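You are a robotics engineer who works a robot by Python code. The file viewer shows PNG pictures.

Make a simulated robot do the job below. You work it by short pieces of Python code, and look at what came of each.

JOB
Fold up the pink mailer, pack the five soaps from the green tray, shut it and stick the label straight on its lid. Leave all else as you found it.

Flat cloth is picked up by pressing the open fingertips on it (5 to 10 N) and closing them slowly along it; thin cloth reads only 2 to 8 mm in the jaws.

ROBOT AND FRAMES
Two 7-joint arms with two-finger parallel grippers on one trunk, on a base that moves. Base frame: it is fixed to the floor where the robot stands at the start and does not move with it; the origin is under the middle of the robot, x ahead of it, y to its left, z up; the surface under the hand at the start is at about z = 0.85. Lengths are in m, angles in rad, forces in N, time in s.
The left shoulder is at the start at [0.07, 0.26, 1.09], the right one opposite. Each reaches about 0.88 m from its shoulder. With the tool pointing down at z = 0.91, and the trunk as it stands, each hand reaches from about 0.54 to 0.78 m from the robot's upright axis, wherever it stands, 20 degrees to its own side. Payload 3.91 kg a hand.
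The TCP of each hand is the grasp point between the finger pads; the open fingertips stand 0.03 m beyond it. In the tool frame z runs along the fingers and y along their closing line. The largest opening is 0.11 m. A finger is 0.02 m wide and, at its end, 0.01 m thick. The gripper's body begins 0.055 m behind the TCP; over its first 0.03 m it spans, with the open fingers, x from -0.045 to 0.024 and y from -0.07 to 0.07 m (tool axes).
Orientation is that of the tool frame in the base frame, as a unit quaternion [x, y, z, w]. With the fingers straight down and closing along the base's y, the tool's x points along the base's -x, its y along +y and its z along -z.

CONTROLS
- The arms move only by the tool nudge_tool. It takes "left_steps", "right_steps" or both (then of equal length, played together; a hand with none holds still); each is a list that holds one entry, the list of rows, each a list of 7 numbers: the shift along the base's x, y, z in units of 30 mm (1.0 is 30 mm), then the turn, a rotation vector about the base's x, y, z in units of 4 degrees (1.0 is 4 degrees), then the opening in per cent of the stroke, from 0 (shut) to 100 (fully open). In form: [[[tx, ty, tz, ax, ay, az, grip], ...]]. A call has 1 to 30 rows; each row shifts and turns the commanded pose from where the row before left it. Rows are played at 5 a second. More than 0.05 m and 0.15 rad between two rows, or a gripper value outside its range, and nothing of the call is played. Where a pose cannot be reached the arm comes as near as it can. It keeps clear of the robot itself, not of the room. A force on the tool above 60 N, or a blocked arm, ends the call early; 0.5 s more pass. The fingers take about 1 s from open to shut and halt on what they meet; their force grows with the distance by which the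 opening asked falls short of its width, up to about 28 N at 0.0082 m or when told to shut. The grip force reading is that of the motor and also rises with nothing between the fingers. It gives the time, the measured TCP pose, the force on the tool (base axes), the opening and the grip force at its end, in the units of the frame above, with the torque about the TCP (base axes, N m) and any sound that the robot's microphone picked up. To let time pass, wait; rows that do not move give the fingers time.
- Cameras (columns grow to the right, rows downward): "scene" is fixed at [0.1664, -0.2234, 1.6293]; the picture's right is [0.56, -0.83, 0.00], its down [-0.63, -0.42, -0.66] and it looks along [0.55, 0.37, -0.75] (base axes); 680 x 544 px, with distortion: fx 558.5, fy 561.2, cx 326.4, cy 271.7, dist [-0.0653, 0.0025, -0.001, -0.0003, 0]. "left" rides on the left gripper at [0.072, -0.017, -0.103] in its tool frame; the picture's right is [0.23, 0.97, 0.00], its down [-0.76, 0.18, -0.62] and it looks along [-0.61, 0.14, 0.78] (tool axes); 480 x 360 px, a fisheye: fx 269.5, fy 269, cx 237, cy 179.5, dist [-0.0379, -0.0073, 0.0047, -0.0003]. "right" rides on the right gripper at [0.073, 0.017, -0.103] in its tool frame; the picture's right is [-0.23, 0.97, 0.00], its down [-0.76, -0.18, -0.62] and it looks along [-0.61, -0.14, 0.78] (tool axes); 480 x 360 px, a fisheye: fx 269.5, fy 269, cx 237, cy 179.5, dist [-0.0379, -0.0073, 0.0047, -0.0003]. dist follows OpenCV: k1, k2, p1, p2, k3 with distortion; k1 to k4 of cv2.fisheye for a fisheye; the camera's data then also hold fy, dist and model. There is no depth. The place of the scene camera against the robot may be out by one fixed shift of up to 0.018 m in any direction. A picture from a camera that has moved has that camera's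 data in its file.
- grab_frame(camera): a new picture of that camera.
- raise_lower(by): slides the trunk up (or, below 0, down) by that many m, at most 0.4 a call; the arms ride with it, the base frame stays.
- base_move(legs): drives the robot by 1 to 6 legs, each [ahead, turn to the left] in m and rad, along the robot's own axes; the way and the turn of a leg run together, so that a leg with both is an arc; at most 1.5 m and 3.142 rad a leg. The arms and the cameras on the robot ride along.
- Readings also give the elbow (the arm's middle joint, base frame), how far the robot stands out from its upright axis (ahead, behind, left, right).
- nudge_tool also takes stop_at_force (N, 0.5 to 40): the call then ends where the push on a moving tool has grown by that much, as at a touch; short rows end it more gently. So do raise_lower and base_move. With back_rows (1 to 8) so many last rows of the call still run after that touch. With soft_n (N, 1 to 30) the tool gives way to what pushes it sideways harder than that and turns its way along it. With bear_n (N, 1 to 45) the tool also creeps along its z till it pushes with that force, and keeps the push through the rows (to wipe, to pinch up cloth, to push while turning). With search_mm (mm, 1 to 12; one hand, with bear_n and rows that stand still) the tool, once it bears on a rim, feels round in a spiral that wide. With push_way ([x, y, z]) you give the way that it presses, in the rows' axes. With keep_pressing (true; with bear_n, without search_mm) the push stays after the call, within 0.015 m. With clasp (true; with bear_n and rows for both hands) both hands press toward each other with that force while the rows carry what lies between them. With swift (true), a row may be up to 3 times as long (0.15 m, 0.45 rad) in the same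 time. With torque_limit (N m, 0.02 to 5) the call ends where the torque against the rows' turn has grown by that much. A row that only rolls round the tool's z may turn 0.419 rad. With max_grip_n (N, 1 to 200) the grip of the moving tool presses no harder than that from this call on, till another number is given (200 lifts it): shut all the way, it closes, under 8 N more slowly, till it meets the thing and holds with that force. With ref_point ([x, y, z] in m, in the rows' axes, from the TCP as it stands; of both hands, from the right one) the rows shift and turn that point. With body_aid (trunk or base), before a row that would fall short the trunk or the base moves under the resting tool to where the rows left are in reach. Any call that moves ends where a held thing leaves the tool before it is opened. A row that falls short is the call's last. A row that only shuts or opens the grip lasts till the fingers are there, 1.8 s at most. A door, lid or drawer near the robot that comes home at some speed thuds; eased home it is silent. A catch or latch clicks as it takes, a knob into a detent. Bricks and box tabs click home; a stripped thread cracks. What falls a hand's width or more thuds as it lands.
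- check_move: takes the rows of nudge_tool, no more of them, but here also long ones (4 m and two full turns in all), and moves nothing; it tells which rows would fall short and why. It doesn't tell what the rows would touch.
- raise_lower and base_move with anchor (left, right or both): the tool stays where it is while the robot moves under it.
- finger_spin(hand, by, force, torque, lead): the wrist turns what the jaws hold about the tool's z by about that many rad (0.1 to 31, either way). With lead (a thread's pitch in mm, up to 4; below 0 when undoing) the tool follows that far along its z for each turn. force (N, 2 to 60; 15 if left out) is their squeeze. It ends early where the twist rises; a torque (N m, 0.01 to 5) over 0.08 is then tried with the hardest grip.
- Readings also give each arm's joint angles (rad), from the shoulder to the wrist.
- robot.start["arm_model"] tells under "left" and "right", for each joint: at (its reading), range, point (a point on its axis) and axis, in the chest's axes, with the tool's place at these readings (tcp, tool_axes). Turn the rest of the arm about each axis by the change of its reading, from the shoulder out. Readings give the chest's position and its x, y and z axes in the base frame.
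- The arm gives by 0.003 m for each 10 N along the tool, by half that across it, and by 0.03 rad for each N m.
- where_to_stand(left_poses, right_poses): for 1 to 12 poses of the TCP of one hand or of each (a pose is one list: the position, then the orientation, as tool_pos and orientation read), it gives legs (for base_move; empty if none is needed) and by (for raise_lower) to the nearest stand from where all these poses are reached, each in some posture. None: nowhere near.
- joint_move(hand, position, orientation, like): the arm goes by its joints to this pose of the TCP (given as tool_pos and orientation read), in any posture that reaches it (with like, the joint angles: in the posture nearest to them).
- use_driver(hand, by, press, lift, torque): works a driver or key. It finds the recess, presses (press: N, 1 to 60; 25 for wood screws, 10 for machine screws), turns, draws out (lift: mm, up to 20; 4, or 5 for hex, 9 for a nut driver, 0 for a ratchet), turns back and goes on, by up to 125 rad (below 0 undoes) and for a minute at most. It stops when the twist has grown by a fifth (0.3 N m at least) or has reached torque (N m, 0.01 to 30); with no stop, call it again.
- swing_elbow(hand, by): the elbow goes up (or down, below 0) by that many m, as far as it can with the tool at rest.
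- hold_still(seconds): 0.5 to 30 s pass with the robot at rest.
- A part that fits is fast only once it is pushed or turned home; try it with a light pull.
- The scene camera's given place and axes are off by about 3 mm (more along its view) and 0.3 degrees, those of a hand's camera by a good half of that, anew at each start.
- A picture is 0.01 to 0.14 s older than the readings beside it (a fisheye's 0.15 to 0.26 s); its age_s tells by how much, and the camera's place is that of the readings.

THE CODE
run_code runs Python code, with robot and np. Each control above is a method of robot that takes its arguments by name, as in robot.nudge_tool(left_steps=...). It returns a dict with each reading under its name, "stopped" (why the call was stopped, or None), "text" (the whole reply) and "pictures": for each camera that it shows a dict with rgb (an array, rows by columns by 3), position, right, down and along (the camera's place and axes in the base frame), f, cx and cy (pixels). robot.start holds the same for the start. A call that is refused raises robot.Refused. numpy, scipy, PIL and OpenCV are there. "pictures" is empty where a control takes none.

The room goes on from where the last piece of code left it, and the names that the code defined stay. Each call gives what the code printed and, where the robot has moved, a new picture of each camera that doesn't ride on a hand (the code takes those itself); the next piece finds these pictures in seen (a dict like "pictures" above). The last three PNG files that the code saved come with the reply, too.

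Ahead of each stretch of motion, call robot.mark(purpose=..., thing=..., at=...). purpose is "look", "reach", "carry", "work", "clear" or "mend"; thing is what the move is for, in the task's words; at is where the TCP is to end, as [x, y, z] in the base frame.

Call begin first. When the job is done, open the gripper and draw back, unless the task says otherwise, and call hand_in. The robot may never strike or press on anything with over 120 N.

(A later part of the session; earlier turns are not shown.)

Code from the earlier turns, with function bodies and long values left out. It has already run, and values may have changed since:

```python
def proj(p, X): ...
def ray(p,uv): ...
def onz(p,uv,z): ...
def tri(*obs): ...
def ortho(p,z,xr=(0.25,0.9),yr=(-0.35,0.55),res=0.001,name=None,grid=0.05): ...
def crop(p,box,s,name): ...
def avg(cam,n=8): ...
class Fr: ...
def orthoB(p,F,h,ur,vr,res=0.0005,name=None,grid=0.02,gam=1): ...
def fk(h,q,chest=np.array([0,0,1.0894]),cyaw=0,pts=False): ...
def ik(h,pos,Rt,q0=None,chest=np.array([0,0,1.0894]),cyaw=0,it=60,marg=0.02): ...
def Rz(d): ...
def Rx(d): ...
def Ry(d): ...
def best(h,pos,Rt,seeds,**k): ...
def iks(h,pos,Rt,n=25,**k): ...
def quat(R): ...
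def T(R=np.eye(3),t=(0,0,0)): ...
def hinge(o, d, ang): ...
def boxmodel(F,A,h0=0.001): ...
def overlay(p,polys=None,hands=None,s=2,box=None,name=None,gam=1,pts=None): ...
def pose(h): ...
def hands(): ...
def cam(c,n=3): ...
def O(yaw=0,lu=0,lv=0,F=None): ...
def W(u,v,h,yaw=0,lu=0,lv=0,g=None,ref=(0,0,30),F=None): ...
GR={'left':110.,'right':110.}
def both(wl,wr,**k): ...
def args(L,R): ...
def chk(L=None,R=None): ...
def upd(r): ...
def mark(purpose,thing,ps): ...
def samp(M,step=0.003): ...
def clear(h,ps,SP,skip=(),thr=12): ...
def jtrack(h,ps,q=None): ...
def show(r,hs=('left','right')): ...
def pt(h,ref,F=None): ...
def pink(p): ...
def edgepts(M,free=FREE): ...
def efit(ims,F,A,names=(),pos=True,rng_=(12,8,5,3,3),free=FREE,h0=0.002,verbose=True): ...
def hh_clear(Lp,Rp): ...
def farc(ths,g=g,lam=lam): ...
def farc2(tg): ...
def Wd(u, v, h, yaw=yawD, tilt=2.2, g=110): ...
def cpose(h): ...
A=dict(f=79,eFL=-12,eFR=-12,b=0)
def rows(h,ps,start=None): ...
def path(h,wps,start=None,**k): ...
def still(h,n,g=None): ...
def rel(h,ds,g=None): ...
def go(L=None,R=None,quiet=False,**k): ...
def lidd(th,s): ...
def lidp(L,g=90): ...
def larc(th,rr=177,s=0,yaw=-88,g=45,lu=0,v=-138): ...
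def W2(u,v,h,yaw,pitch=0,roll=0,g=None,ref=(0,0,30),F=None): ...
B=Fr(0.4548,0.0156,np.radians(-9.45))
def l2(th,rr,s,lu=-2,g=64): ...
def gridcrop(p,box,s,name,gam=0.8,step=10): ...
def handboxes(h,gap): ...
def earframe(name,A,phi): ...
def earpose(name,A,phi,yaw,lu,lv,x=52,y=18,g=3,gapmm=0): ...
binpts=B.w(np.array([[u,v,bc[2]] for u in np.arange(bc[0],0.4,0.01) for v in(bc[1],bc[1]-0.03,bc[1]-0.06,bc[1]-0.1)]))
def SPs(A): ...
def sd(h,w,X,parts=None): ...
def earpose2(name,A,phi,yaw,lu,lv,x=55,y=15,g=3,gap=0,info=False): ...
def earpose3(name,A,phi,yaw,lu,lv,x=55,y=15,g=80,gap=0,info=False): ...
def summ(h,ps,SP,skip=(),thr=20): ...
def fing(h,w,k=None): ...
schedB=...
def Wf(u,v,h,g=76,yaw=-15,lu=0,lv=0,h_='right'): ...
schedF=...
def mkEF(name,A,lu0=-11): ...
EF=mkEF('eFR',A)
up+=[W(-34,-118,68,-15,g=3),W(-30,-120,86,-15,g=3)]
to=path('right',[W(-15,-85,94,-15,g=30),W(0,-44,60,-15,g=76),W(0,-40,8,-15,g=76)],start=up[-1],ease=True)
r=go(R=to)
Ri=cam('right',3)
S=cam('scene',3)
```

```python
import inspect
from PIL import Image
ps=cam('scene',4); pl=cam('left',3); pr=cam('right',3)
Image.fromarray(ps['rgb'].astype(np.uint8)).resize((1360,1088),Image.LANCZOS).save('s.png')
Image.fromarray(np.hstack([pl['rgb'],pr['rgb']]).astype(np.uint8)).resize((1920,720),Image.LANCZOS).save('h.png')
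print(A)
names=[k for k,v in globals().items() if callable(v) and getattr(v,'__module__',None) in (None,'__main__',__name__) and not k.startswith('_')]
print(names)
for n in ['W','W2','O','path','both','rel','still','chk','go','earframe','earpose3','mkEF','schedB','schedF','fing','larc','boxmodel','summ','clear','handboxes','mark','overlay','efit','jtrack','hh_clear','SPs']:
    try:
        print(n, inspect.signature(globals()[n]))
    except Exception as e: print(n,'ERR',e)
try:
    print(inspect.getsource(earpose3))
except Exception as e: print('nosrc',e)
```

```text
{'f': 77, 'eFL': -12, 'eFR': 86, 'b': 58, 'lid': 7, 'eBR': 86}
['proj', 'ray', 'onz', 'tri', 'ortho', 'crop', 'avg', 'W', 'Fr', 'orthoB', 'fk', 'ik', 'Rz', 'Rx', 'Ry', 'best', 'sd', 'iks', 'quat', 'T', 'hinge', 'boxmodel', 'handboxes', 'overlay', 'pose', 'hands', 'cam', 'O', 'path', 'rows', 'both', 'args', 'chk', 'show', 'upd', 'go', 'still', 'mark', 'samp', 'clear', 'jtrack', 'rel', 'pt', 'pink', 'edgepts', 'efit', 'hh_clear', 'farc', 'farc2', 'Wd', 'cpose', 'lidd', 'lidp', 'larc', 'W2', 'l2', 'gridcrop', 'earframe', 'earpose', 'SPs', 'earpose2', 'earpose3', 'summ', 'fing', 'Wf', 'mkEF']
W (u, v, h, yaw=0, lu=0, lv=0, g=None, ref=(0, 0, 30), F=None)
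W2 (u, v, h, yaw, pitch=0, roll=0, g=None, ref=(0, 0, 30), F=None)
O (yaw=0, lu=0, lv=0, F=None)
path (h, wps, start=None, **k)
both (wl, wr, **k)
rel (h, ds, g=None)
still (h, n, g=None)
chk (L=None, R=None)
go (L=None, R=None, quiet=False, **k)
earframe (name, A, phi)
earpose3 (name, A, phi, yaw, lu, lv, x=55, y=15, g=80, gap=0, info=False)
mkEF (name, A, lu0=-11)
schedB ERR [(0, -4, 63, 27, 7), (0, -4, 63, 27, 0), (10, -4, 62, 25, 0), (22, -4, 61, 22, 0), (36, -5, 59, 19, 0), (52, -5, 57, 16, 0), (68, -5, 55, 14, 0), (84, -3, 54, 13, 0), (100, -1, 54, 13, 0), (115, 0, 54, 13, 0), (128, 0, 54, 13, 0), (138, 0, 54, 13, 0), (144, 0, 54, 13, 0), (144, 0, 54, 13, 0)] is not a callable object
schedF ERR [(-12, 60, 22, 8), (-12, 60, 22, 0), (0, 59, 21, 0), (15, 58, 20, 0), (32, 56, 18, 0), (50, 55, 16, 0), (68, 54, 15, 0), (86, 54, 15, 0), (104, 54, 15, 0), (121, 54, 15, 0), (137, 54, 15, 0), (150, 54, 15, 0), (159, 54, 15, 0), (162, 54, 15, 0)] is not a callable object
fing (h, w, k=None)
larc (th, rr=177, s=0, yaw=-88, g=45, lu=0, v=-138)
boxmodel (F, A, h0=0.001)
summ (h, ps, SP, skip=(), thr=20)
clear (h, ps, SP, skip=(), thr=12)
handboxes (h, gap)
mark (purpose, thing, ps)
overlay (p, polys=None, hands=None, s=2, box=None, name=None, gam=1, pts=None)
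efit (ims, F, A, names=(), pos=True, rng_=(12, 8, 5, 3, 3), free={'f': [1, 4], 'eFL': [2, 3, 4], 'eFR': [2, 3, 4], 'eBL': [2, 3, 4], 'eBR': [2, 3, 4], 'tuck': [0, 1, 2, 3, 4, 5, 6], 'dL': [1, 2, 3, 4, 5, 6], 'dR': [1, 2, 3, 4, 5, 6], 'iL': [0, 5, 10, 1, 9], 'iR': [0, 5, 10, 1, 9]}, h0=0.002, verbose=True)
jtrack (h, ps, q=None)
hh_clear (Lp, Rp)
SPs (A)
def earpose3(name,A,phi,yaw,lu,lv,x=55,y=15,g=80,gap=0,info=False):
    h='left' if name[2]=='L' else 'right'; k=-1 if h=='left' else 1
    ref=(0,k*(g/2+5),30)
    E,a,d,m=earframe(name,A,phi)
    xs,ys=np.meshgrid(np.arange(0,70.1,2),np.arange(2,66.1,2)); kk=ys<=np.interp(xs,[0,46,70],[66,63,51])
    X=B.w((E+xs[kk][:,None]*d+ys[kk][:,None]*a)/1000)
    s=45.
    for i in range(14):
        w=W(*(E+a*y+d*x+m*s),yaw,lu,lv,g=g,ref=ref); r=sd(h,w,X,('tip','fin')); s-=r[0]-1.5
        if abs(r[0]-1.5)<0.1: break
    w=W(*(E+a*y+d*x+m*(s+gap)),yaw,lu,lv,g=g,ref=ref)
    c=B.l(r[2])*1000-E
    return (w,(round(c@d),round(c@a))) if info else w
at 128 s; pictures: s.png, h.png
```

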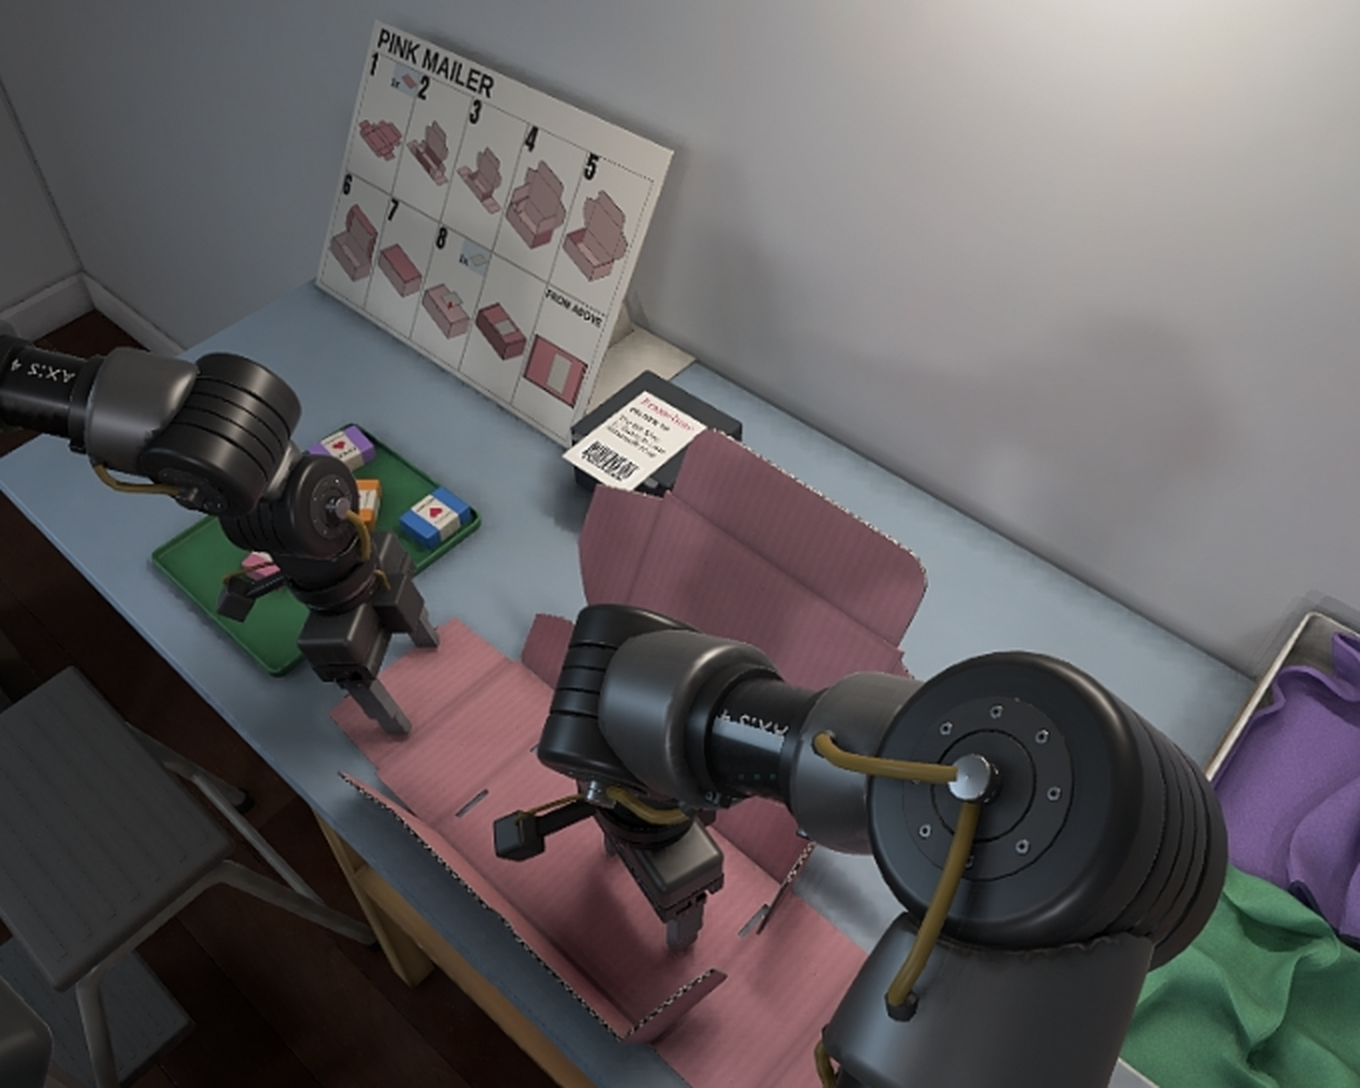

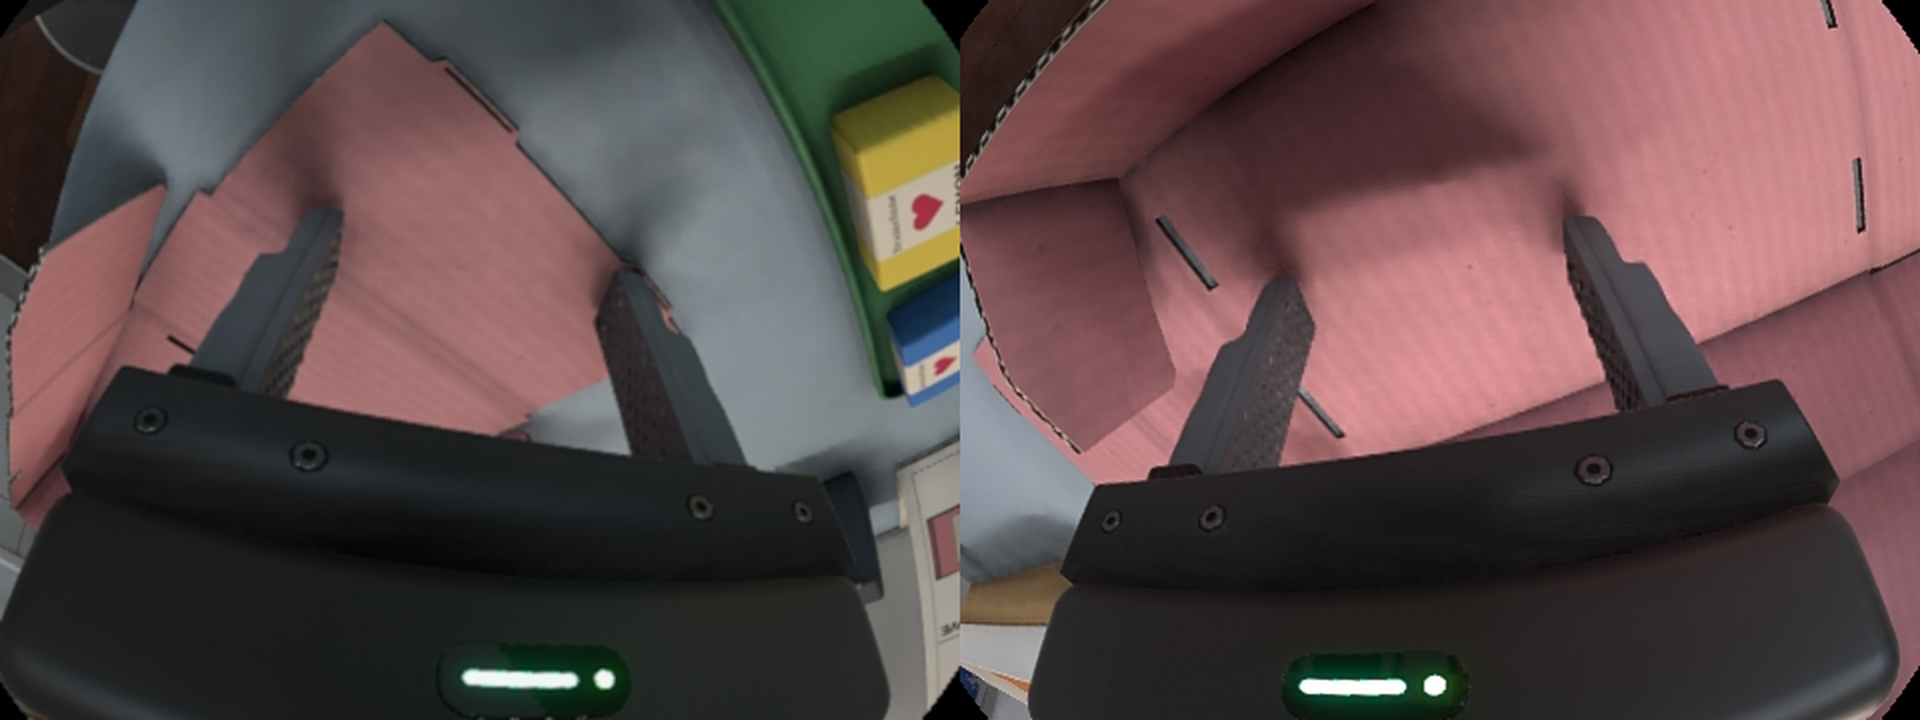

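```python
A.update(f=71,eFR=77,eBR=83,eFL=-10)
M=boxmodel(B,A,0.0015)
overlay(ps,M,None,3,(140,190,500,544),'s.png')
a=overlay(pl,M,None,2); b=overlay(pr,M,None,2)
Image.fromarray(np.hstack([np.array(a),np.array(b)])).save('h.png')
```

```text
at 128 s; pictures: s.png, h.png
```

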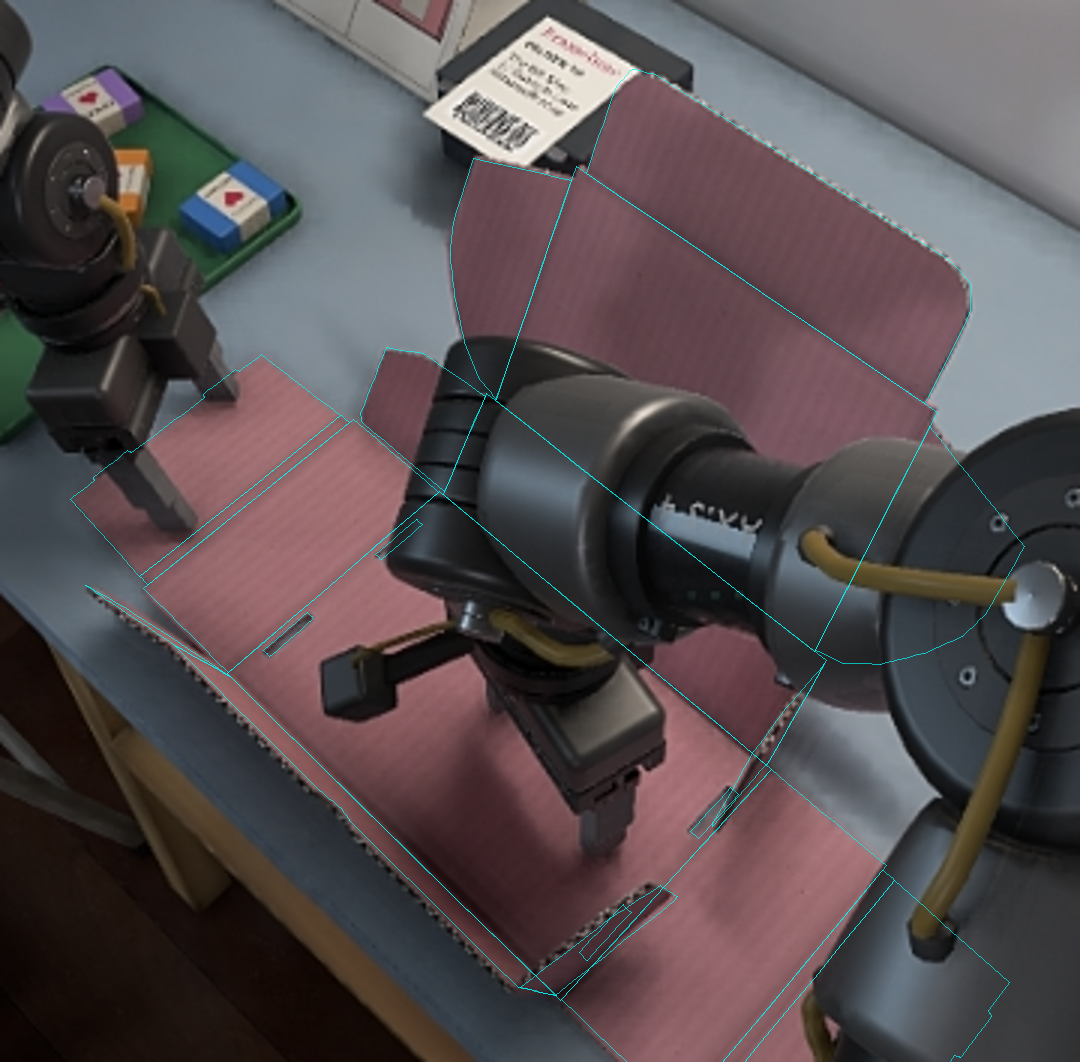

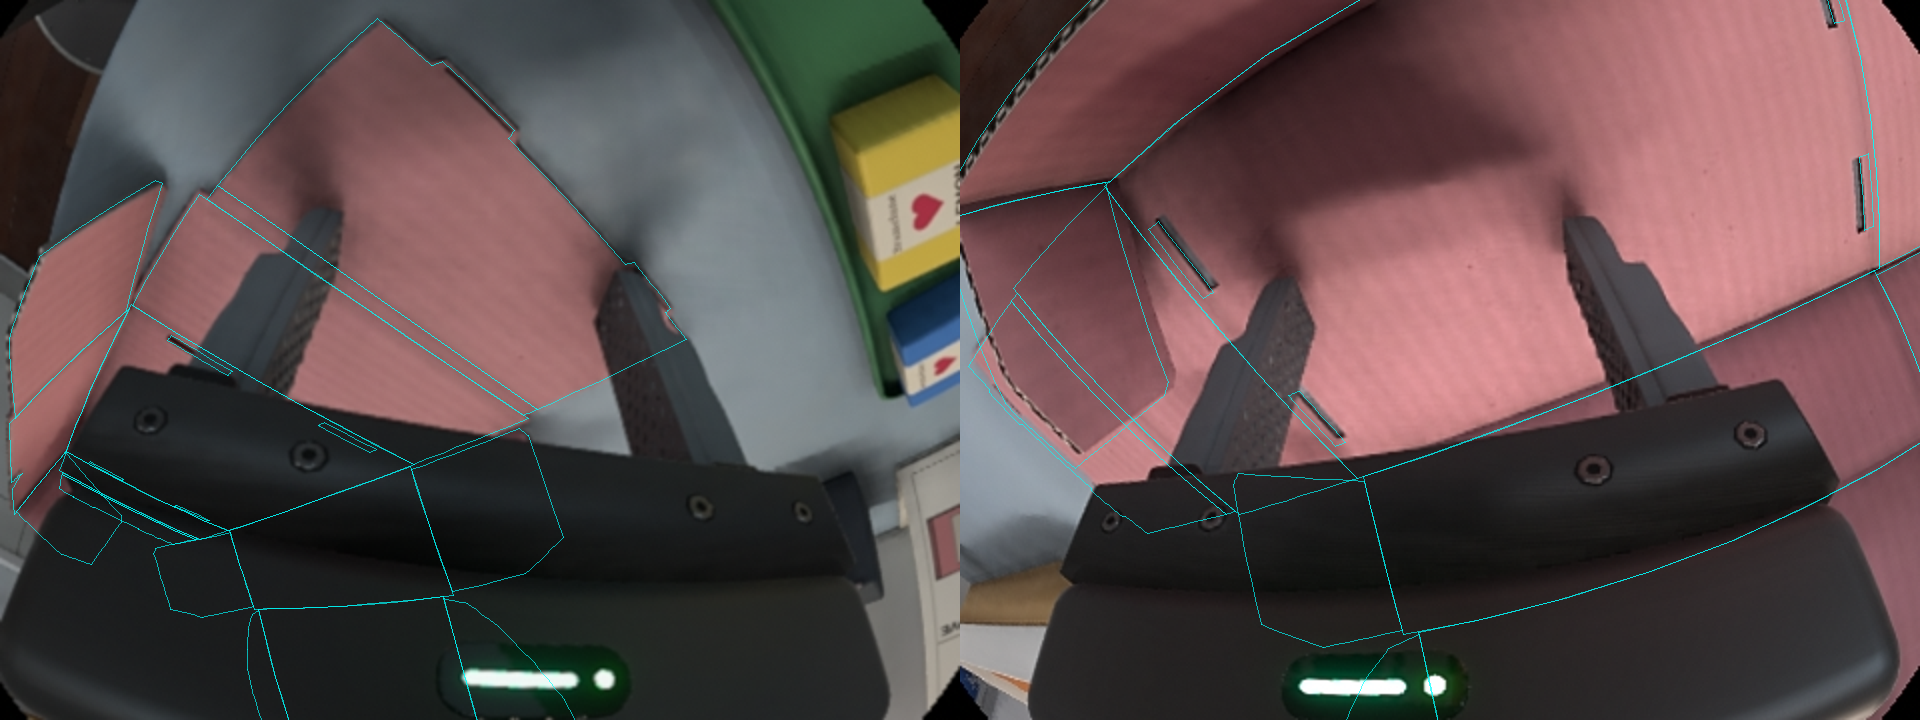

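```python
def mkEB(name,A,yaw,lv0,g,lu=0,sched=None):
    out=[];inf=[]
    for phi,lv,x,y,gp in (sched or schedB):
        Ab=dict(A,b=60+3*np.cos(np.radians(phi)))
        w,c=earpose3(name,Ab,phi,yaw,lu,lv0*abs(lv)/4,x,y,g=g,gap=gp,info=True)
        out.append(w); inf.append((phi,c))
    return out,inf
for yaw,lv0,g,lu in [(-15,4,76,0),(-15,4,90,0),(-15,4,100,0),(-15,8,76,4),(-15,4,90,5)]:
    ws,inf=mkEB('eBL',A,yaw,lv0,g,lu)
    print(yaw,lv0,g,lu,inf)
    print('  ',[tuple(fing('left',w)) for w in ws[::2]])
    res={}
    for w,(phi,_) in zip(ws,inf):
        s=summ('left',[w],SPs(dict(A,eBL=phi,b=60+3*np.cos(np.radians(phi)))),skip=('eBL',))
        for k,v in s.items():
            if v[0]<res.get(k,(99,))[0]: res[k]=(v[0],v[1],phi)
    print('  ',res, jtrack('left',ws), hh_clear(ws,still('right',len(ws))))
```

```text
-15 4 76 0 [(0, (58, 56)), (0, (58, 56)), (10, (62, 54)), (22, (68, 52)), (36, (70, 50)), (52, (70, 50)), (68, (70, 50)), (84, (66, 50)), (100, (64, 40)), (115, (50, 18)), (128, (54, 18)), (138, (54, 18)), (144, (56, 18)), (144, (56, 18))]
   [(np.float64(120.0), np.float64(176.0), np.float64(9.0)), (np.float64(103.0), np.float64(180.0), np.float64(15.0)), (np.float64(71.0), np.float64(176.0), np.float64(25.0)), (np.float64(42.0), np.float64(148.0), np.float64(36.0)), (np.float64(34.0), np.float64(115.0), np.float64(41.0)), (np.float64(40.0), np.float64(89.0), np.float64(39.0)), (np.float64(47.0), np.float64(76.0), np.float64(34.0))]
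   {'dL': (-0.5, 'body2', 0), 'sL': (17.8, 'tip', 22), 'aL': (19.2, 'tip', 22), 'iL': (20.0, 'tip', 22)} (array([ 1.99,  0.26, -1.95,  1.67, -1.27,  0.37,  2.54]), np.float64(0.0002)) (np.float64(55.0), 'body2', 'body2')
-15 4 90 0 [(0, (58, 56)), (0, (58, 56)), (10, (62, 54)), (22, (68, 52)), (36, (70, 50)), (52, (70, 50)), (68, (70, 50)), (84, (66, 50)), (100, (64, 40)), (115, (50, 18)), (128, (54, 18)), (138, (54, 18)), (144, (56, 18)), (144, (56, 18))]
   [(np.float64(120.0), np.float64(176.0), np.float64(9.0)), (np.float64(103.0), np.float64(180.0), np.float64(15.0)), (np.float64(71.0), np.float64(176.0), np.float64(25.0)), (np.float64(42.0), np.float64(148.0), np.float64(36.0)), (np.float64(34.0), np.float64(115.0), np.float64(41.0)), (np.float64(40.0), np.float64(89.0), np.float64(39.0)), (np.float64(47.0), np.float64(76.0), np.float64(34.0))]
   {'dL': (5.8, 'body', 0), 'sL': (17.8, 'tip', 22), 'aL': (19.2, 'tip', 22), 'iL': (20.0, 'tip', 22)} (array([ 1.99,  0.27, -1.95,  1.67, -1.27,  0.37,  2.52]), np.float64(0.0001)) (np.float64(57.1), 'body', 'body2')
-15 4 100 0 [(0, (58, 56)), (0, (58, 56)), (10, (62, 54)), (22, (68, 52)), (36, (70, 50)), (52, (70, 50)), (68, (70, 50)), (84, (66, 50)), (100, (64, 40)), (115, (50, 18)), (128, (54, 18)), (138, (54, 18)), (144, (56, 18)), (144, (56, 18))]
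   [(np.float64(120.0), np.float64(176.0), np.float64(9.0)), (np.float64(103.0), np.float64(180.0), np.float64(15.0)), (np.float64(71.0), np.float64(176.0), np.float64(25.0)), (np.float64(42.0), np.float64(148.0), np.float64(36.0)), (np.float64(34.0), np.float64(115.0), np.float64(41.0)), (np.float64(40.0), np.float64(89.0), np.float64(39.0)), (np.float64(47.0), np.float64(76.0), np.float64(34.0))]
   {'dL': (5.8, 'body', 0), 'sL': (17.8, 'tip', 22), 'aL': (19.2, 'tip', 22), 'iL': (20.0, 'tip', 22)} (array([ 1.99,  0.28, -1.95,  1.66, -1.27,  0.37,  2.51]), np.float64(0.0001)) (np.float64(57.1), 'body', 'body2')
-15 8 76 4 [(0, (62, 54)), (0, (62, 54)), (10, (66, 52)), (22, (70, 50)), (36, (70, 38)), (52, (70, 38)), (68, (70, 36)), (84, (64, 42)), (100, (66, 40)), (115, (50, 18)), (128, (54, 18)), (138, (54, 18)), (144, (56, 18)), (144, (56, 18))]
   [(np.float64(122.0), np.float64(176.0), np.float64(8.0)), (np.float64(105.0), np.float64(180.0), np.float64(14.0)), (np.float64(69.0), np.float64(174.0), np.float64(26.0)), (np.float64(41.0), np.float64(146.0), np.float64(36.0)), (np.float64(34.0), np.float64(115.0), np.float64(41.0)), (np.float64(40.0), np.float64(89.0), np.float64(39.0)), (np.float64(47.0), np.float64(76.0), np.float64(34.0))]
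   {'dL': (6.3, 'body2', 0), 'sL': (17.0, 'tip', 22), 'aL': (18.4, 'tip', 22), 'iL': (15.8, 'tip', 52)} (array([ 2.  ,  0.28, -1.94,  1.75, -1.24,  0.29,  2.6 ]), np.float64(0.0002)) (np.float64(52.7), 'body2', 'body2')
-15 4 90 5 [(0, (60, 56)), (0, (60, 56)), (10, (64, 54)), (22, (70, 50)), (36, (70, 50)), (52, (70, 50)), (68, (70, 50)), (84, (70, 50)), (100, (66, 40)), (115, (52, 18)), (128, (54, 18)), (138, (56, 18)), (144, (56, 18)), (144, (56, 18))]
   [(np.float64(124.0), np.float64(176.0), np.float64(7.0)), (np.float64(107.0), np.float64(180.0), np.float64(13.0)), (np.float64(72.0), np.float64(176.0), np.float64(25.0)), (np.float64(42.0), np.float64(149.0), np.float64(35.0)), (np.float64(34.0), np.float64(115.0), np.float64(41.0)), (np.float64(40.0), np.float64(89.0), np.float64(39.0)), (np.float64(48.0), np.float64(76.0), np.float64(34.0))]
   {'dL': (4.8, 'body', 0), 'sL': (16.6, 'tip', 22), 'aL': (18.6, 'tip', 22), 'iL': (19.5, 'tip', 22)} (array([ 2.  ,  0.3 , -1.94,  1.77, -1.23,  0.27,  2.6 ]), np.float64(0.0001)) (np.float64(54.6), 'body', 'body2')
at 128 s; pictures: none, as the robot has not moved
```

```python
tr=[B.l(onz(ps,np.array(x)/2,0.865))*1000 for x in [(273,677),(484,521),(350,422),(150,560)]]
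print(np.round(tr))
ds=[B.l(onz(ps,np.array(x)/2,0.922))*1000 for x in [(563,457),(643,391),(709,427),(570,428),(648,370),(742,421)]]
print(np.round(ds))
def line(a,b,n=40): return np.linspace(a,b,n)
traypts=B.w(np.vstack([line(tr[i],tr[(i+1)%4],60) for i in range(4)])/1000)
soap0={'rose':(0.52,0.43),'lemon':(0.55,0.35),'blue':(0.64,0.34),'orange':(0.61,0.41),'purple':(0.65,0.47)}
soappts=np.array([[x+0.034*np.cos(a),y+0.034*np.sin(a),0.878] for x,y in soap0.values() for a in np.linspace(0,6.28,24)])
print({k:(B.l(np.array([*v,0.85]))*1000).round() for k,v in soap0.items()})
disppts=B.w(np.array([[u,v,h] for u in np.arange(222,380,8) for v in np.arange(165,300,8) for h in (30,50,74)])/1000)
def SPs(A):
    d=samp(boxmodel(B,A,0.0015)); d['bin']=binpts; d['tray']=traypts; d['soap']=soappts; d['disp']=disppts; return d
sB=[(0,-4,63,27,7),(0,-4,63,27,0),(10,-4,62,25,0),(22,-4,61,22,0),(36,-5,59,19,0),(52,-5,57,16,0),(68,-5,55,14,0),(84,-3,54,13,0),(100,-1,54,13,0),(115,0,54,13,0),(128,0,54,13,0),(140,0,54,13,0),(150,0,54,13,0),(155,0,54,13,0)]
wsB,inf=mkEB('eBL',A,-15,6,88,3,sB)
PI=lambda g:(0,-(g/2+5),30)
p0,R0_=pose('left')
up=[(p0+np.array([0,0,0.004]),R0_,76),(p0+np.array([0,0,0.02]),R0_,76)]
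app=path('left',[W(60,205,32,-30,3,8,g=84,ref=PI(84)),W(118,200,26,-17,3,6,g=88,ref=PI(88)),W(126,186,14,-15,3,6,g=88,ref=PI(88)),wsB[0]],start=up[-1],v=0.03)
LA=up+app
print(len(LA),[tuple(map(int,fing('left',w))) for w in LA])
print(summ('left',LA,SPs(A),thr=25))
for w,(phi,c) in zip(wsB,inf):
    print(phi,c,fing('left',w),summ('left',[w],SPs(dict(A,eBL=phi,b=60+3*np.cos(np.radians(phi)))),skip=('eBL',),thr=15))
chk(L=LA+wsB[1:]);
```

```text
[[-82. 311.  15.]
 [154. 314.  15.]
 [149. 515.  15.]
 [-87. 501.  15.]]
[[224. 277.  72.]
 [338. 286.  72.]
 [344. 208.  72.]
 [255. 300.  72.]
 [364. 304.  72.]
 [371. 191.  72.]]
{'rose': array([ -4., 419.,   0.]), 'lemon': array([ 39., 345.,   0.]), 'blue': array([129., 350.,   0.]), 'orange': array([ 88., 415.,   0.]), 'purple': array([118., 480.,   0.])}
11 [(-36, 203, 10), (-36, 203, 26), (-28, 203, 27), (-11, 204, 28), (13, 204, 30), (37, 205, 31), (63, 205, 32), (95, 204, 30), (119, 200, 26), (126, 184, 12), (123, 176, 8)]
{'sL': (12.0, 'tip', 0), 'aL': (9.6, 'tip', 0), 'iL': (5.7, 'tip', 0), 'tray': (13.9, 'tip', 8), 'eBL': (3.4, 'fin', 10), 'soap': (15.2, 'tip', 7), 'dL': (7.1, 'body', 10)}
0 (60, 56) [123. 176.   8.] {'dL': (10.8, 'body2', 0)}
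0 (60, 56) [116. 176.  11.] {'dL': (8.3, 'body', 0)}
10 (64, 54) [105. 180.  14.] {'dL': (12.3, 'body2', 0)}
22 (70, 50) [ 90. 181.  18.] {}
36 (70, 50) [ 70. 175.  25.] {}
52 (70, 50) [ 53. 163.  31.] {}
68 (70, 50) [ 42. 147.  36.] {}
84 (62, 40) [ 36. 131.  39.] {}
100 (66, 40) [ 34. 115.  41.] {}
115 (50, 18) [ 36. 100.  40.] {}
128 (54, 18) [40. 89. 39.] {}
140 (56, 18) [45. 79. 36.] {}
150 (56, 18) [51. 72. 32.] {}
155 (58, 18) [55. 69. 30.] {}
check 24 rows: every row is in reach
at 128 s; pictures: scene
```

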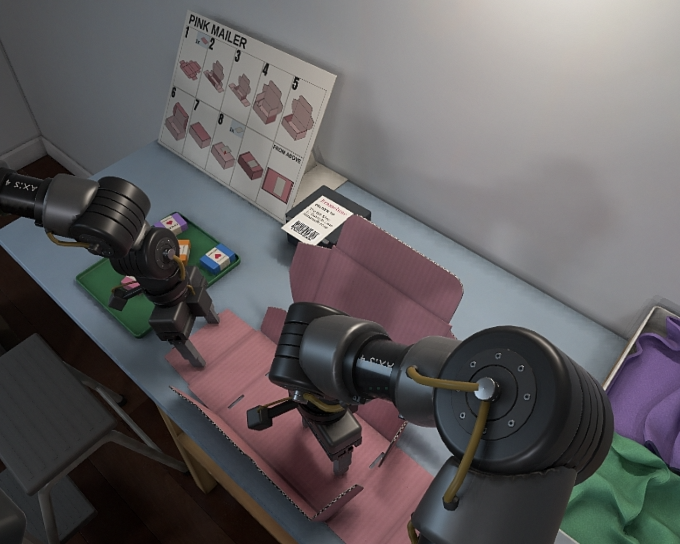

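```python
R_=still('right',6); mark('work','hold the pink mailer down',R_)
r=go(R=R_,bear_n=30,keep_pressing=True,quiet=True)
assert 'every row' in chk(L=LA)['text']
mark('reach','back-left ear of the pink mailer',LA)
r=go(L=LA)
print(pt('left',PI(88)))
ps=cam('scene',3); pl=cam('left',2); pr=cam('right',2)
M=boxmodel(B,A,0.0015)
overlay(ps,M,hands()[:1],3,(140,190,500,544),'s.png')
a=overlay(pl,M,None,2); b=overlay(pr,M,None,2)
Image.fromarray(np.hstack([np.array(a),np.array(b)])).save('h.png')
```

```text
right off plan by [ -0.    0.2 -14.2]
check 11 rows: every row is in reach
L tip[133.9 226.8   4.1] yaw -14.4 lu 3.7 lv 4.5 gap 89.2 gf 3.8 F[1.6 6.9 8.5] T[ 0.68 -0.12 -0.04] q[ 1.9   0.39 -2.04  1.35 -1.19  0.38  2.13]
R tip[  1.1 -40.3   2.6] yaw -14.8 lu 0.2 lv 0.1 gap 74.8 gf 0.2 F[-1.7 -7.  29.4] T[-0.04  0.03  0.05] q[ 2.1  -0.01 -2.1   1.88 -0.92  0.35 -2.42]
  | right_still pressing with: 30
t 131.9 chest z 1.0882
[121.45994716 179.50699352   7.00007367]
at 132 s; pictures: scene, s.png, h.png
```

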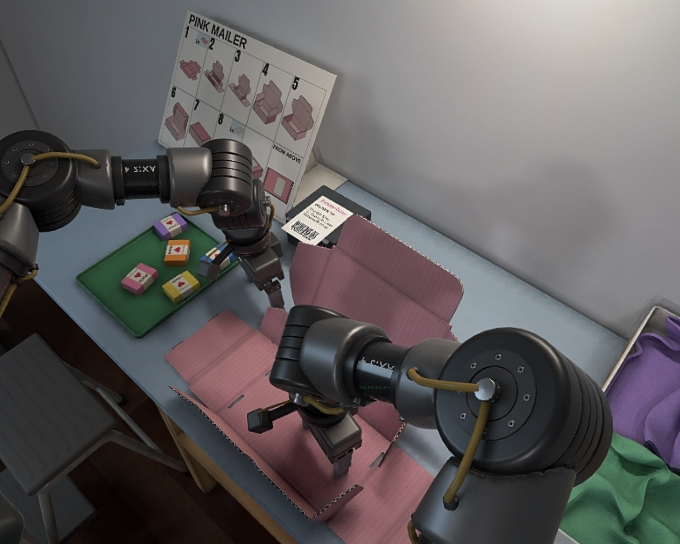

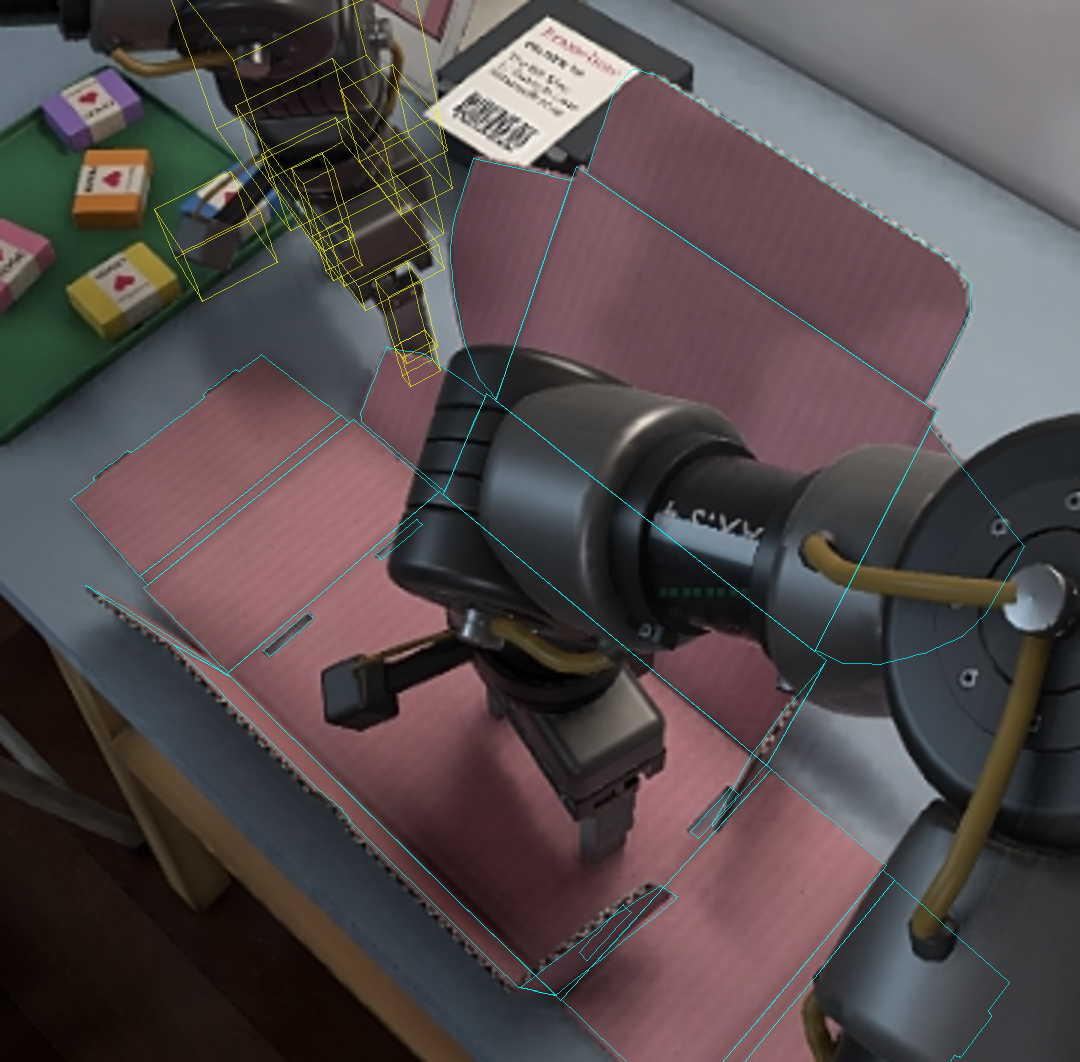

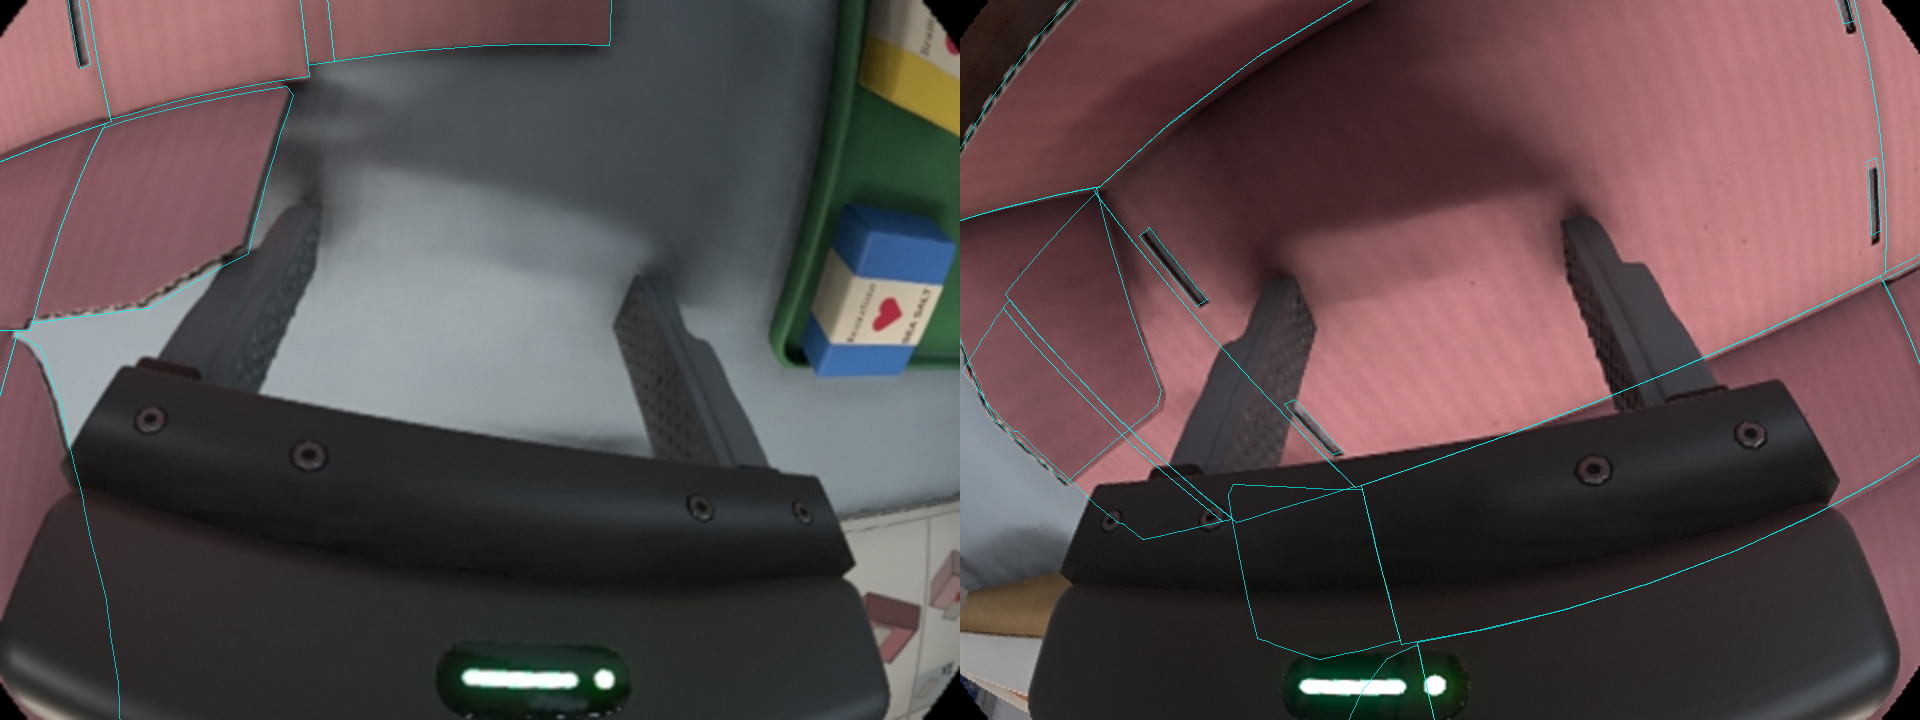

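```python
def lowest(h,ps):
    o=[]
    for p,R,g in ps:
        g=(GR[h] if g is None else g)/2000
        C=np.array([[x,k*y,0.03] for x in(-.01,.01) for y in (g,g+.01) for k in(1,-1)])@R.T+p
        o.append((C[:,2].min()-0.85)*1000)
    return np.round(o,1)
def up_(w,d): return (w[0]+np.array([0,0,d/1000]),w[1],w[2])
FB=[up_(wsB[1],4),up_(wsB[2],2)]+wsB[3:]
print(lowest('left',FB))
def mkEF2(name,A,yaw=-15,lu0=-11,f0=72,sched=None):
    out=[];inf=[]
    for phi,x,y,gp in (sched or schedF):
        lu=lu0*np.clip((70-phi)/60,0,1)
        f=f0+4*np.cos(np.radians(phi))
        w,c=earpose3(name,dict(A,f=f),phi,yaw,lu,0,x-5,y+4*(phi<40),g=3,gap=gp,info=True)
        out.append(w); inf.append((phi,f,c))
    return out,inf
sF=[(-10,60,22,8),(-10,60,22,0),(2,59,21,0),(16,58,20,0),(32,56,18,0),(50,55,16,0),(68,54,15,0),(86,54,15,0),(104,54,15,0),(121,54,15,0),(137,54,15,0),(150,54,15,0),(159,54,15,0),(163,54,15,0)]
wsF,infF=mkEF2('eFL',A,-20,-11,72,sF)
A2=dict(A,eBL=82)
for w,(phi,f,c) in zip(wsF,infF):
    print(phi,c,fing('left',w),lowest('left',[w]),summ('left',[w],SPs(dict(A2,eFL=phi,f=f)),skip=('eFL',),thr=15),hh_clear([w],still('right',1)))
TR=path('left',[W(42,80,62,-15,0,0,g=88,ref=PI(88)),W(20,100,98,-16,-1,0,g=70,ref=PI(88)),W(-60,190,92,-18,-6,0,g=3),W(-112,200,55,-20,-11,0,g=3),W(-124,186,24,-20,-11,0,g=3),wsF[0]],start=FB[-1],v=0.03)
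print(len(TR),[tuple(map(int,fing('left',w))) for w in TR])
print(summ('left',TR[3:],SPs(A2),thr=25),hh_clear(TR,still('right',len(TR))))
chk(L=FB+TR); 
print(jtrack('left',FB+TR),jtrack('left',FB+TR+wsF[:6]),jtrack('left',FB+TR+wsF))
```

```text
[ 5.   6.4  8.6 13.1 19.  23.4 31.6 38.9 39.8 38.1 35.1 31.5 29.5]
-10 (68, 52) [-132.  160.   14.] [11.] {} (np.float64(84.0), 'body2', 'cam')
-10 (68, 52) [-124.  161.   16.] [13.] {} (np.float64(85.1), 'body2', 'cam')
2 (68, 52) [-109.  168.   19.] [15.8] {} (np.float64(92.5), 'body2', 'cam')
16 (48, 62) [-93. 172.  22.] [19.1] {} (np.float64(98.2), 'body2', 'cam')
32 (52, 60) [-76. 171.  24.] [22.] {} (np.float64(98.1), 'body2', 'wrist')
50 (58, 56) [-57. 164.  23.] [22.] {} (np.float64(88.1), 'body2', 'body2')
68 (60, 52) [-43. 150.  27.] [26.6] {} (np.float64(72.8), 'body2', 'body2')
86 (66, 52) [-34. 132.  30.] [30.3] {} (np.float64(53.7), 'body2', 'body2')
104 (66, 38) [-33. 111.  32.] [32.] {} (np.float64(33.0), 'body2', 'body2')
121 (50, 44) [-37.  95.  31.] [31.4] {} (np.float64(19.3), 'body2', 'body2')
137 (44, 20) [-43.  84.  30.] [29.9] {} (np.float64(10.3), 'body2', 'wrist')
150 (46, 20) [-49.  76.  28.] [27.8] {} (np.float64(6.1), 'body2', 'wrist')
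159 (46, 20) [-54.  72.  26.] [25.8] {} (np.float64(4.3), 'wrist', 'wrist')
163 (48, 20) [-57.  70.  25.] [24.8] {} (np.float64(1.6), 'wrist', 'wrist')
13 [(52, 72, 39), (44, 79, 58), (33, 94, 85), (20, 112, 98), (1, 133, 98), (-24, 154, 96), (-49, 174, 94), (-72, 186, 90), (-96, 192, 74), (-115, 194, 54), (-124, 184, 30), (-130, 169, 17), (-132, 160, 14)]
{'eBL': (22.3, 'tip', 0), 'eFL': (4.9, 'fin', 9)} (np.float64(52.2), 'body', 'body2')
check 26 rows: every row is in reach
(array([ 1.96,  0.53, -1.83,  2.33, -1.29,  0.39,  2.84]), np.float64(0.0002)) (array([ 1.98,  0.51, -1.86,  2.14, -1.32,  0.32,  2.67]), np.float64(0.0002)) (array([ 1.97,  0.27, -1.78,  2.14, -1.28,  0.27,  2.92]), np.float64(0.0002))
at 132 s; pictures: scene
```

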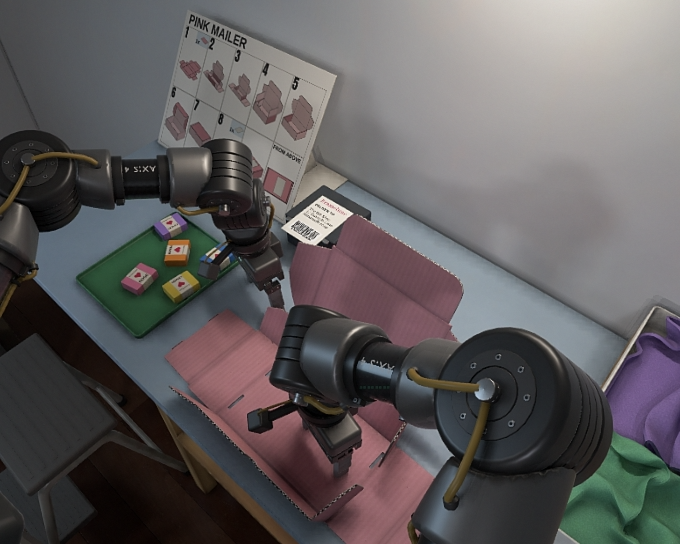

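```python
TR=path('left',[W(42,80,62,-15,0,0,g=88,ref=PI(88)),W(20,100,98,-16,-1,0,g=70,ref=PI(88)),W(-55,195,92,-18,-6,0,g=3),W(-112,208,55,-20,-11,0,g=3),W(-128,190,24,-20,-11,0,g=3),wsF[0]],start=FB[-1],v=0.03)
print(len(TR),summ('left',TR[3:],SPs(A2),thr=25),lowest('left',TR).min())
FB2=FB+[FB[-1]]
assert 'every row' in chk(L=FB2+TR)['text']
mark('work','fold the back-left ear of the pink mailer',FB2)
r=go(L=FB2)
pl1=cam('left',1); pr1=cam('right',1)
mark('reach','front-left ear of the pink mailer',TR)
r=go(L=TR,quiet=True)
A.update(eBL=82)
ps=cam('scene',3); pl=cam('left',2); pr=cam('right',2)
M=boxmodel(B,A,0.0015)
overlay(ps,M,hands()[:1],3,(140,190,500,544),'s.png')
a=overlay(pl,M,None,2); b=overlay(pr,M,None,2)
Image.fromarray(np.vstack([np.hstack([np.array(overlay(pl1,None,None,2)),np.array(overlay(pr1,None,None,2))]),np.hstack([np.array(a),np.array(b)])])).save('h.png')
```

```text
13 {'eBL': (22.3, 'tip', 0), 'eFL': (4.9, 'fin', 9)} 11.0
check 27 rows: every row is in reach
L tip[ 65.4 117.1  25.7] yaw -14.7 lu 3.0 lv 0.0 gap 87.7 gf 0.1 F[-0.3  0.   0.5] T[0.02 0.03 0.  ] q[ 2.    0.25 -1.99  1.7  -1.2   0.32  2.58]
R tip[  1.1 -40.2   2.6] yaw -14.8 lu -0.0 lv -0.0 gap 74.8 gf 0.1 F[-2.6 -6.8 29.4] T[-0.02  0.03  0.02] q[ 2.1  -0.01 -2.09  1.88 -0.92  0.36 -2.42]
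  | right_still pressing with: 30
t 135.7 chest z 1.0869
at 139 s; pictures: scene, s.png, h.png
```

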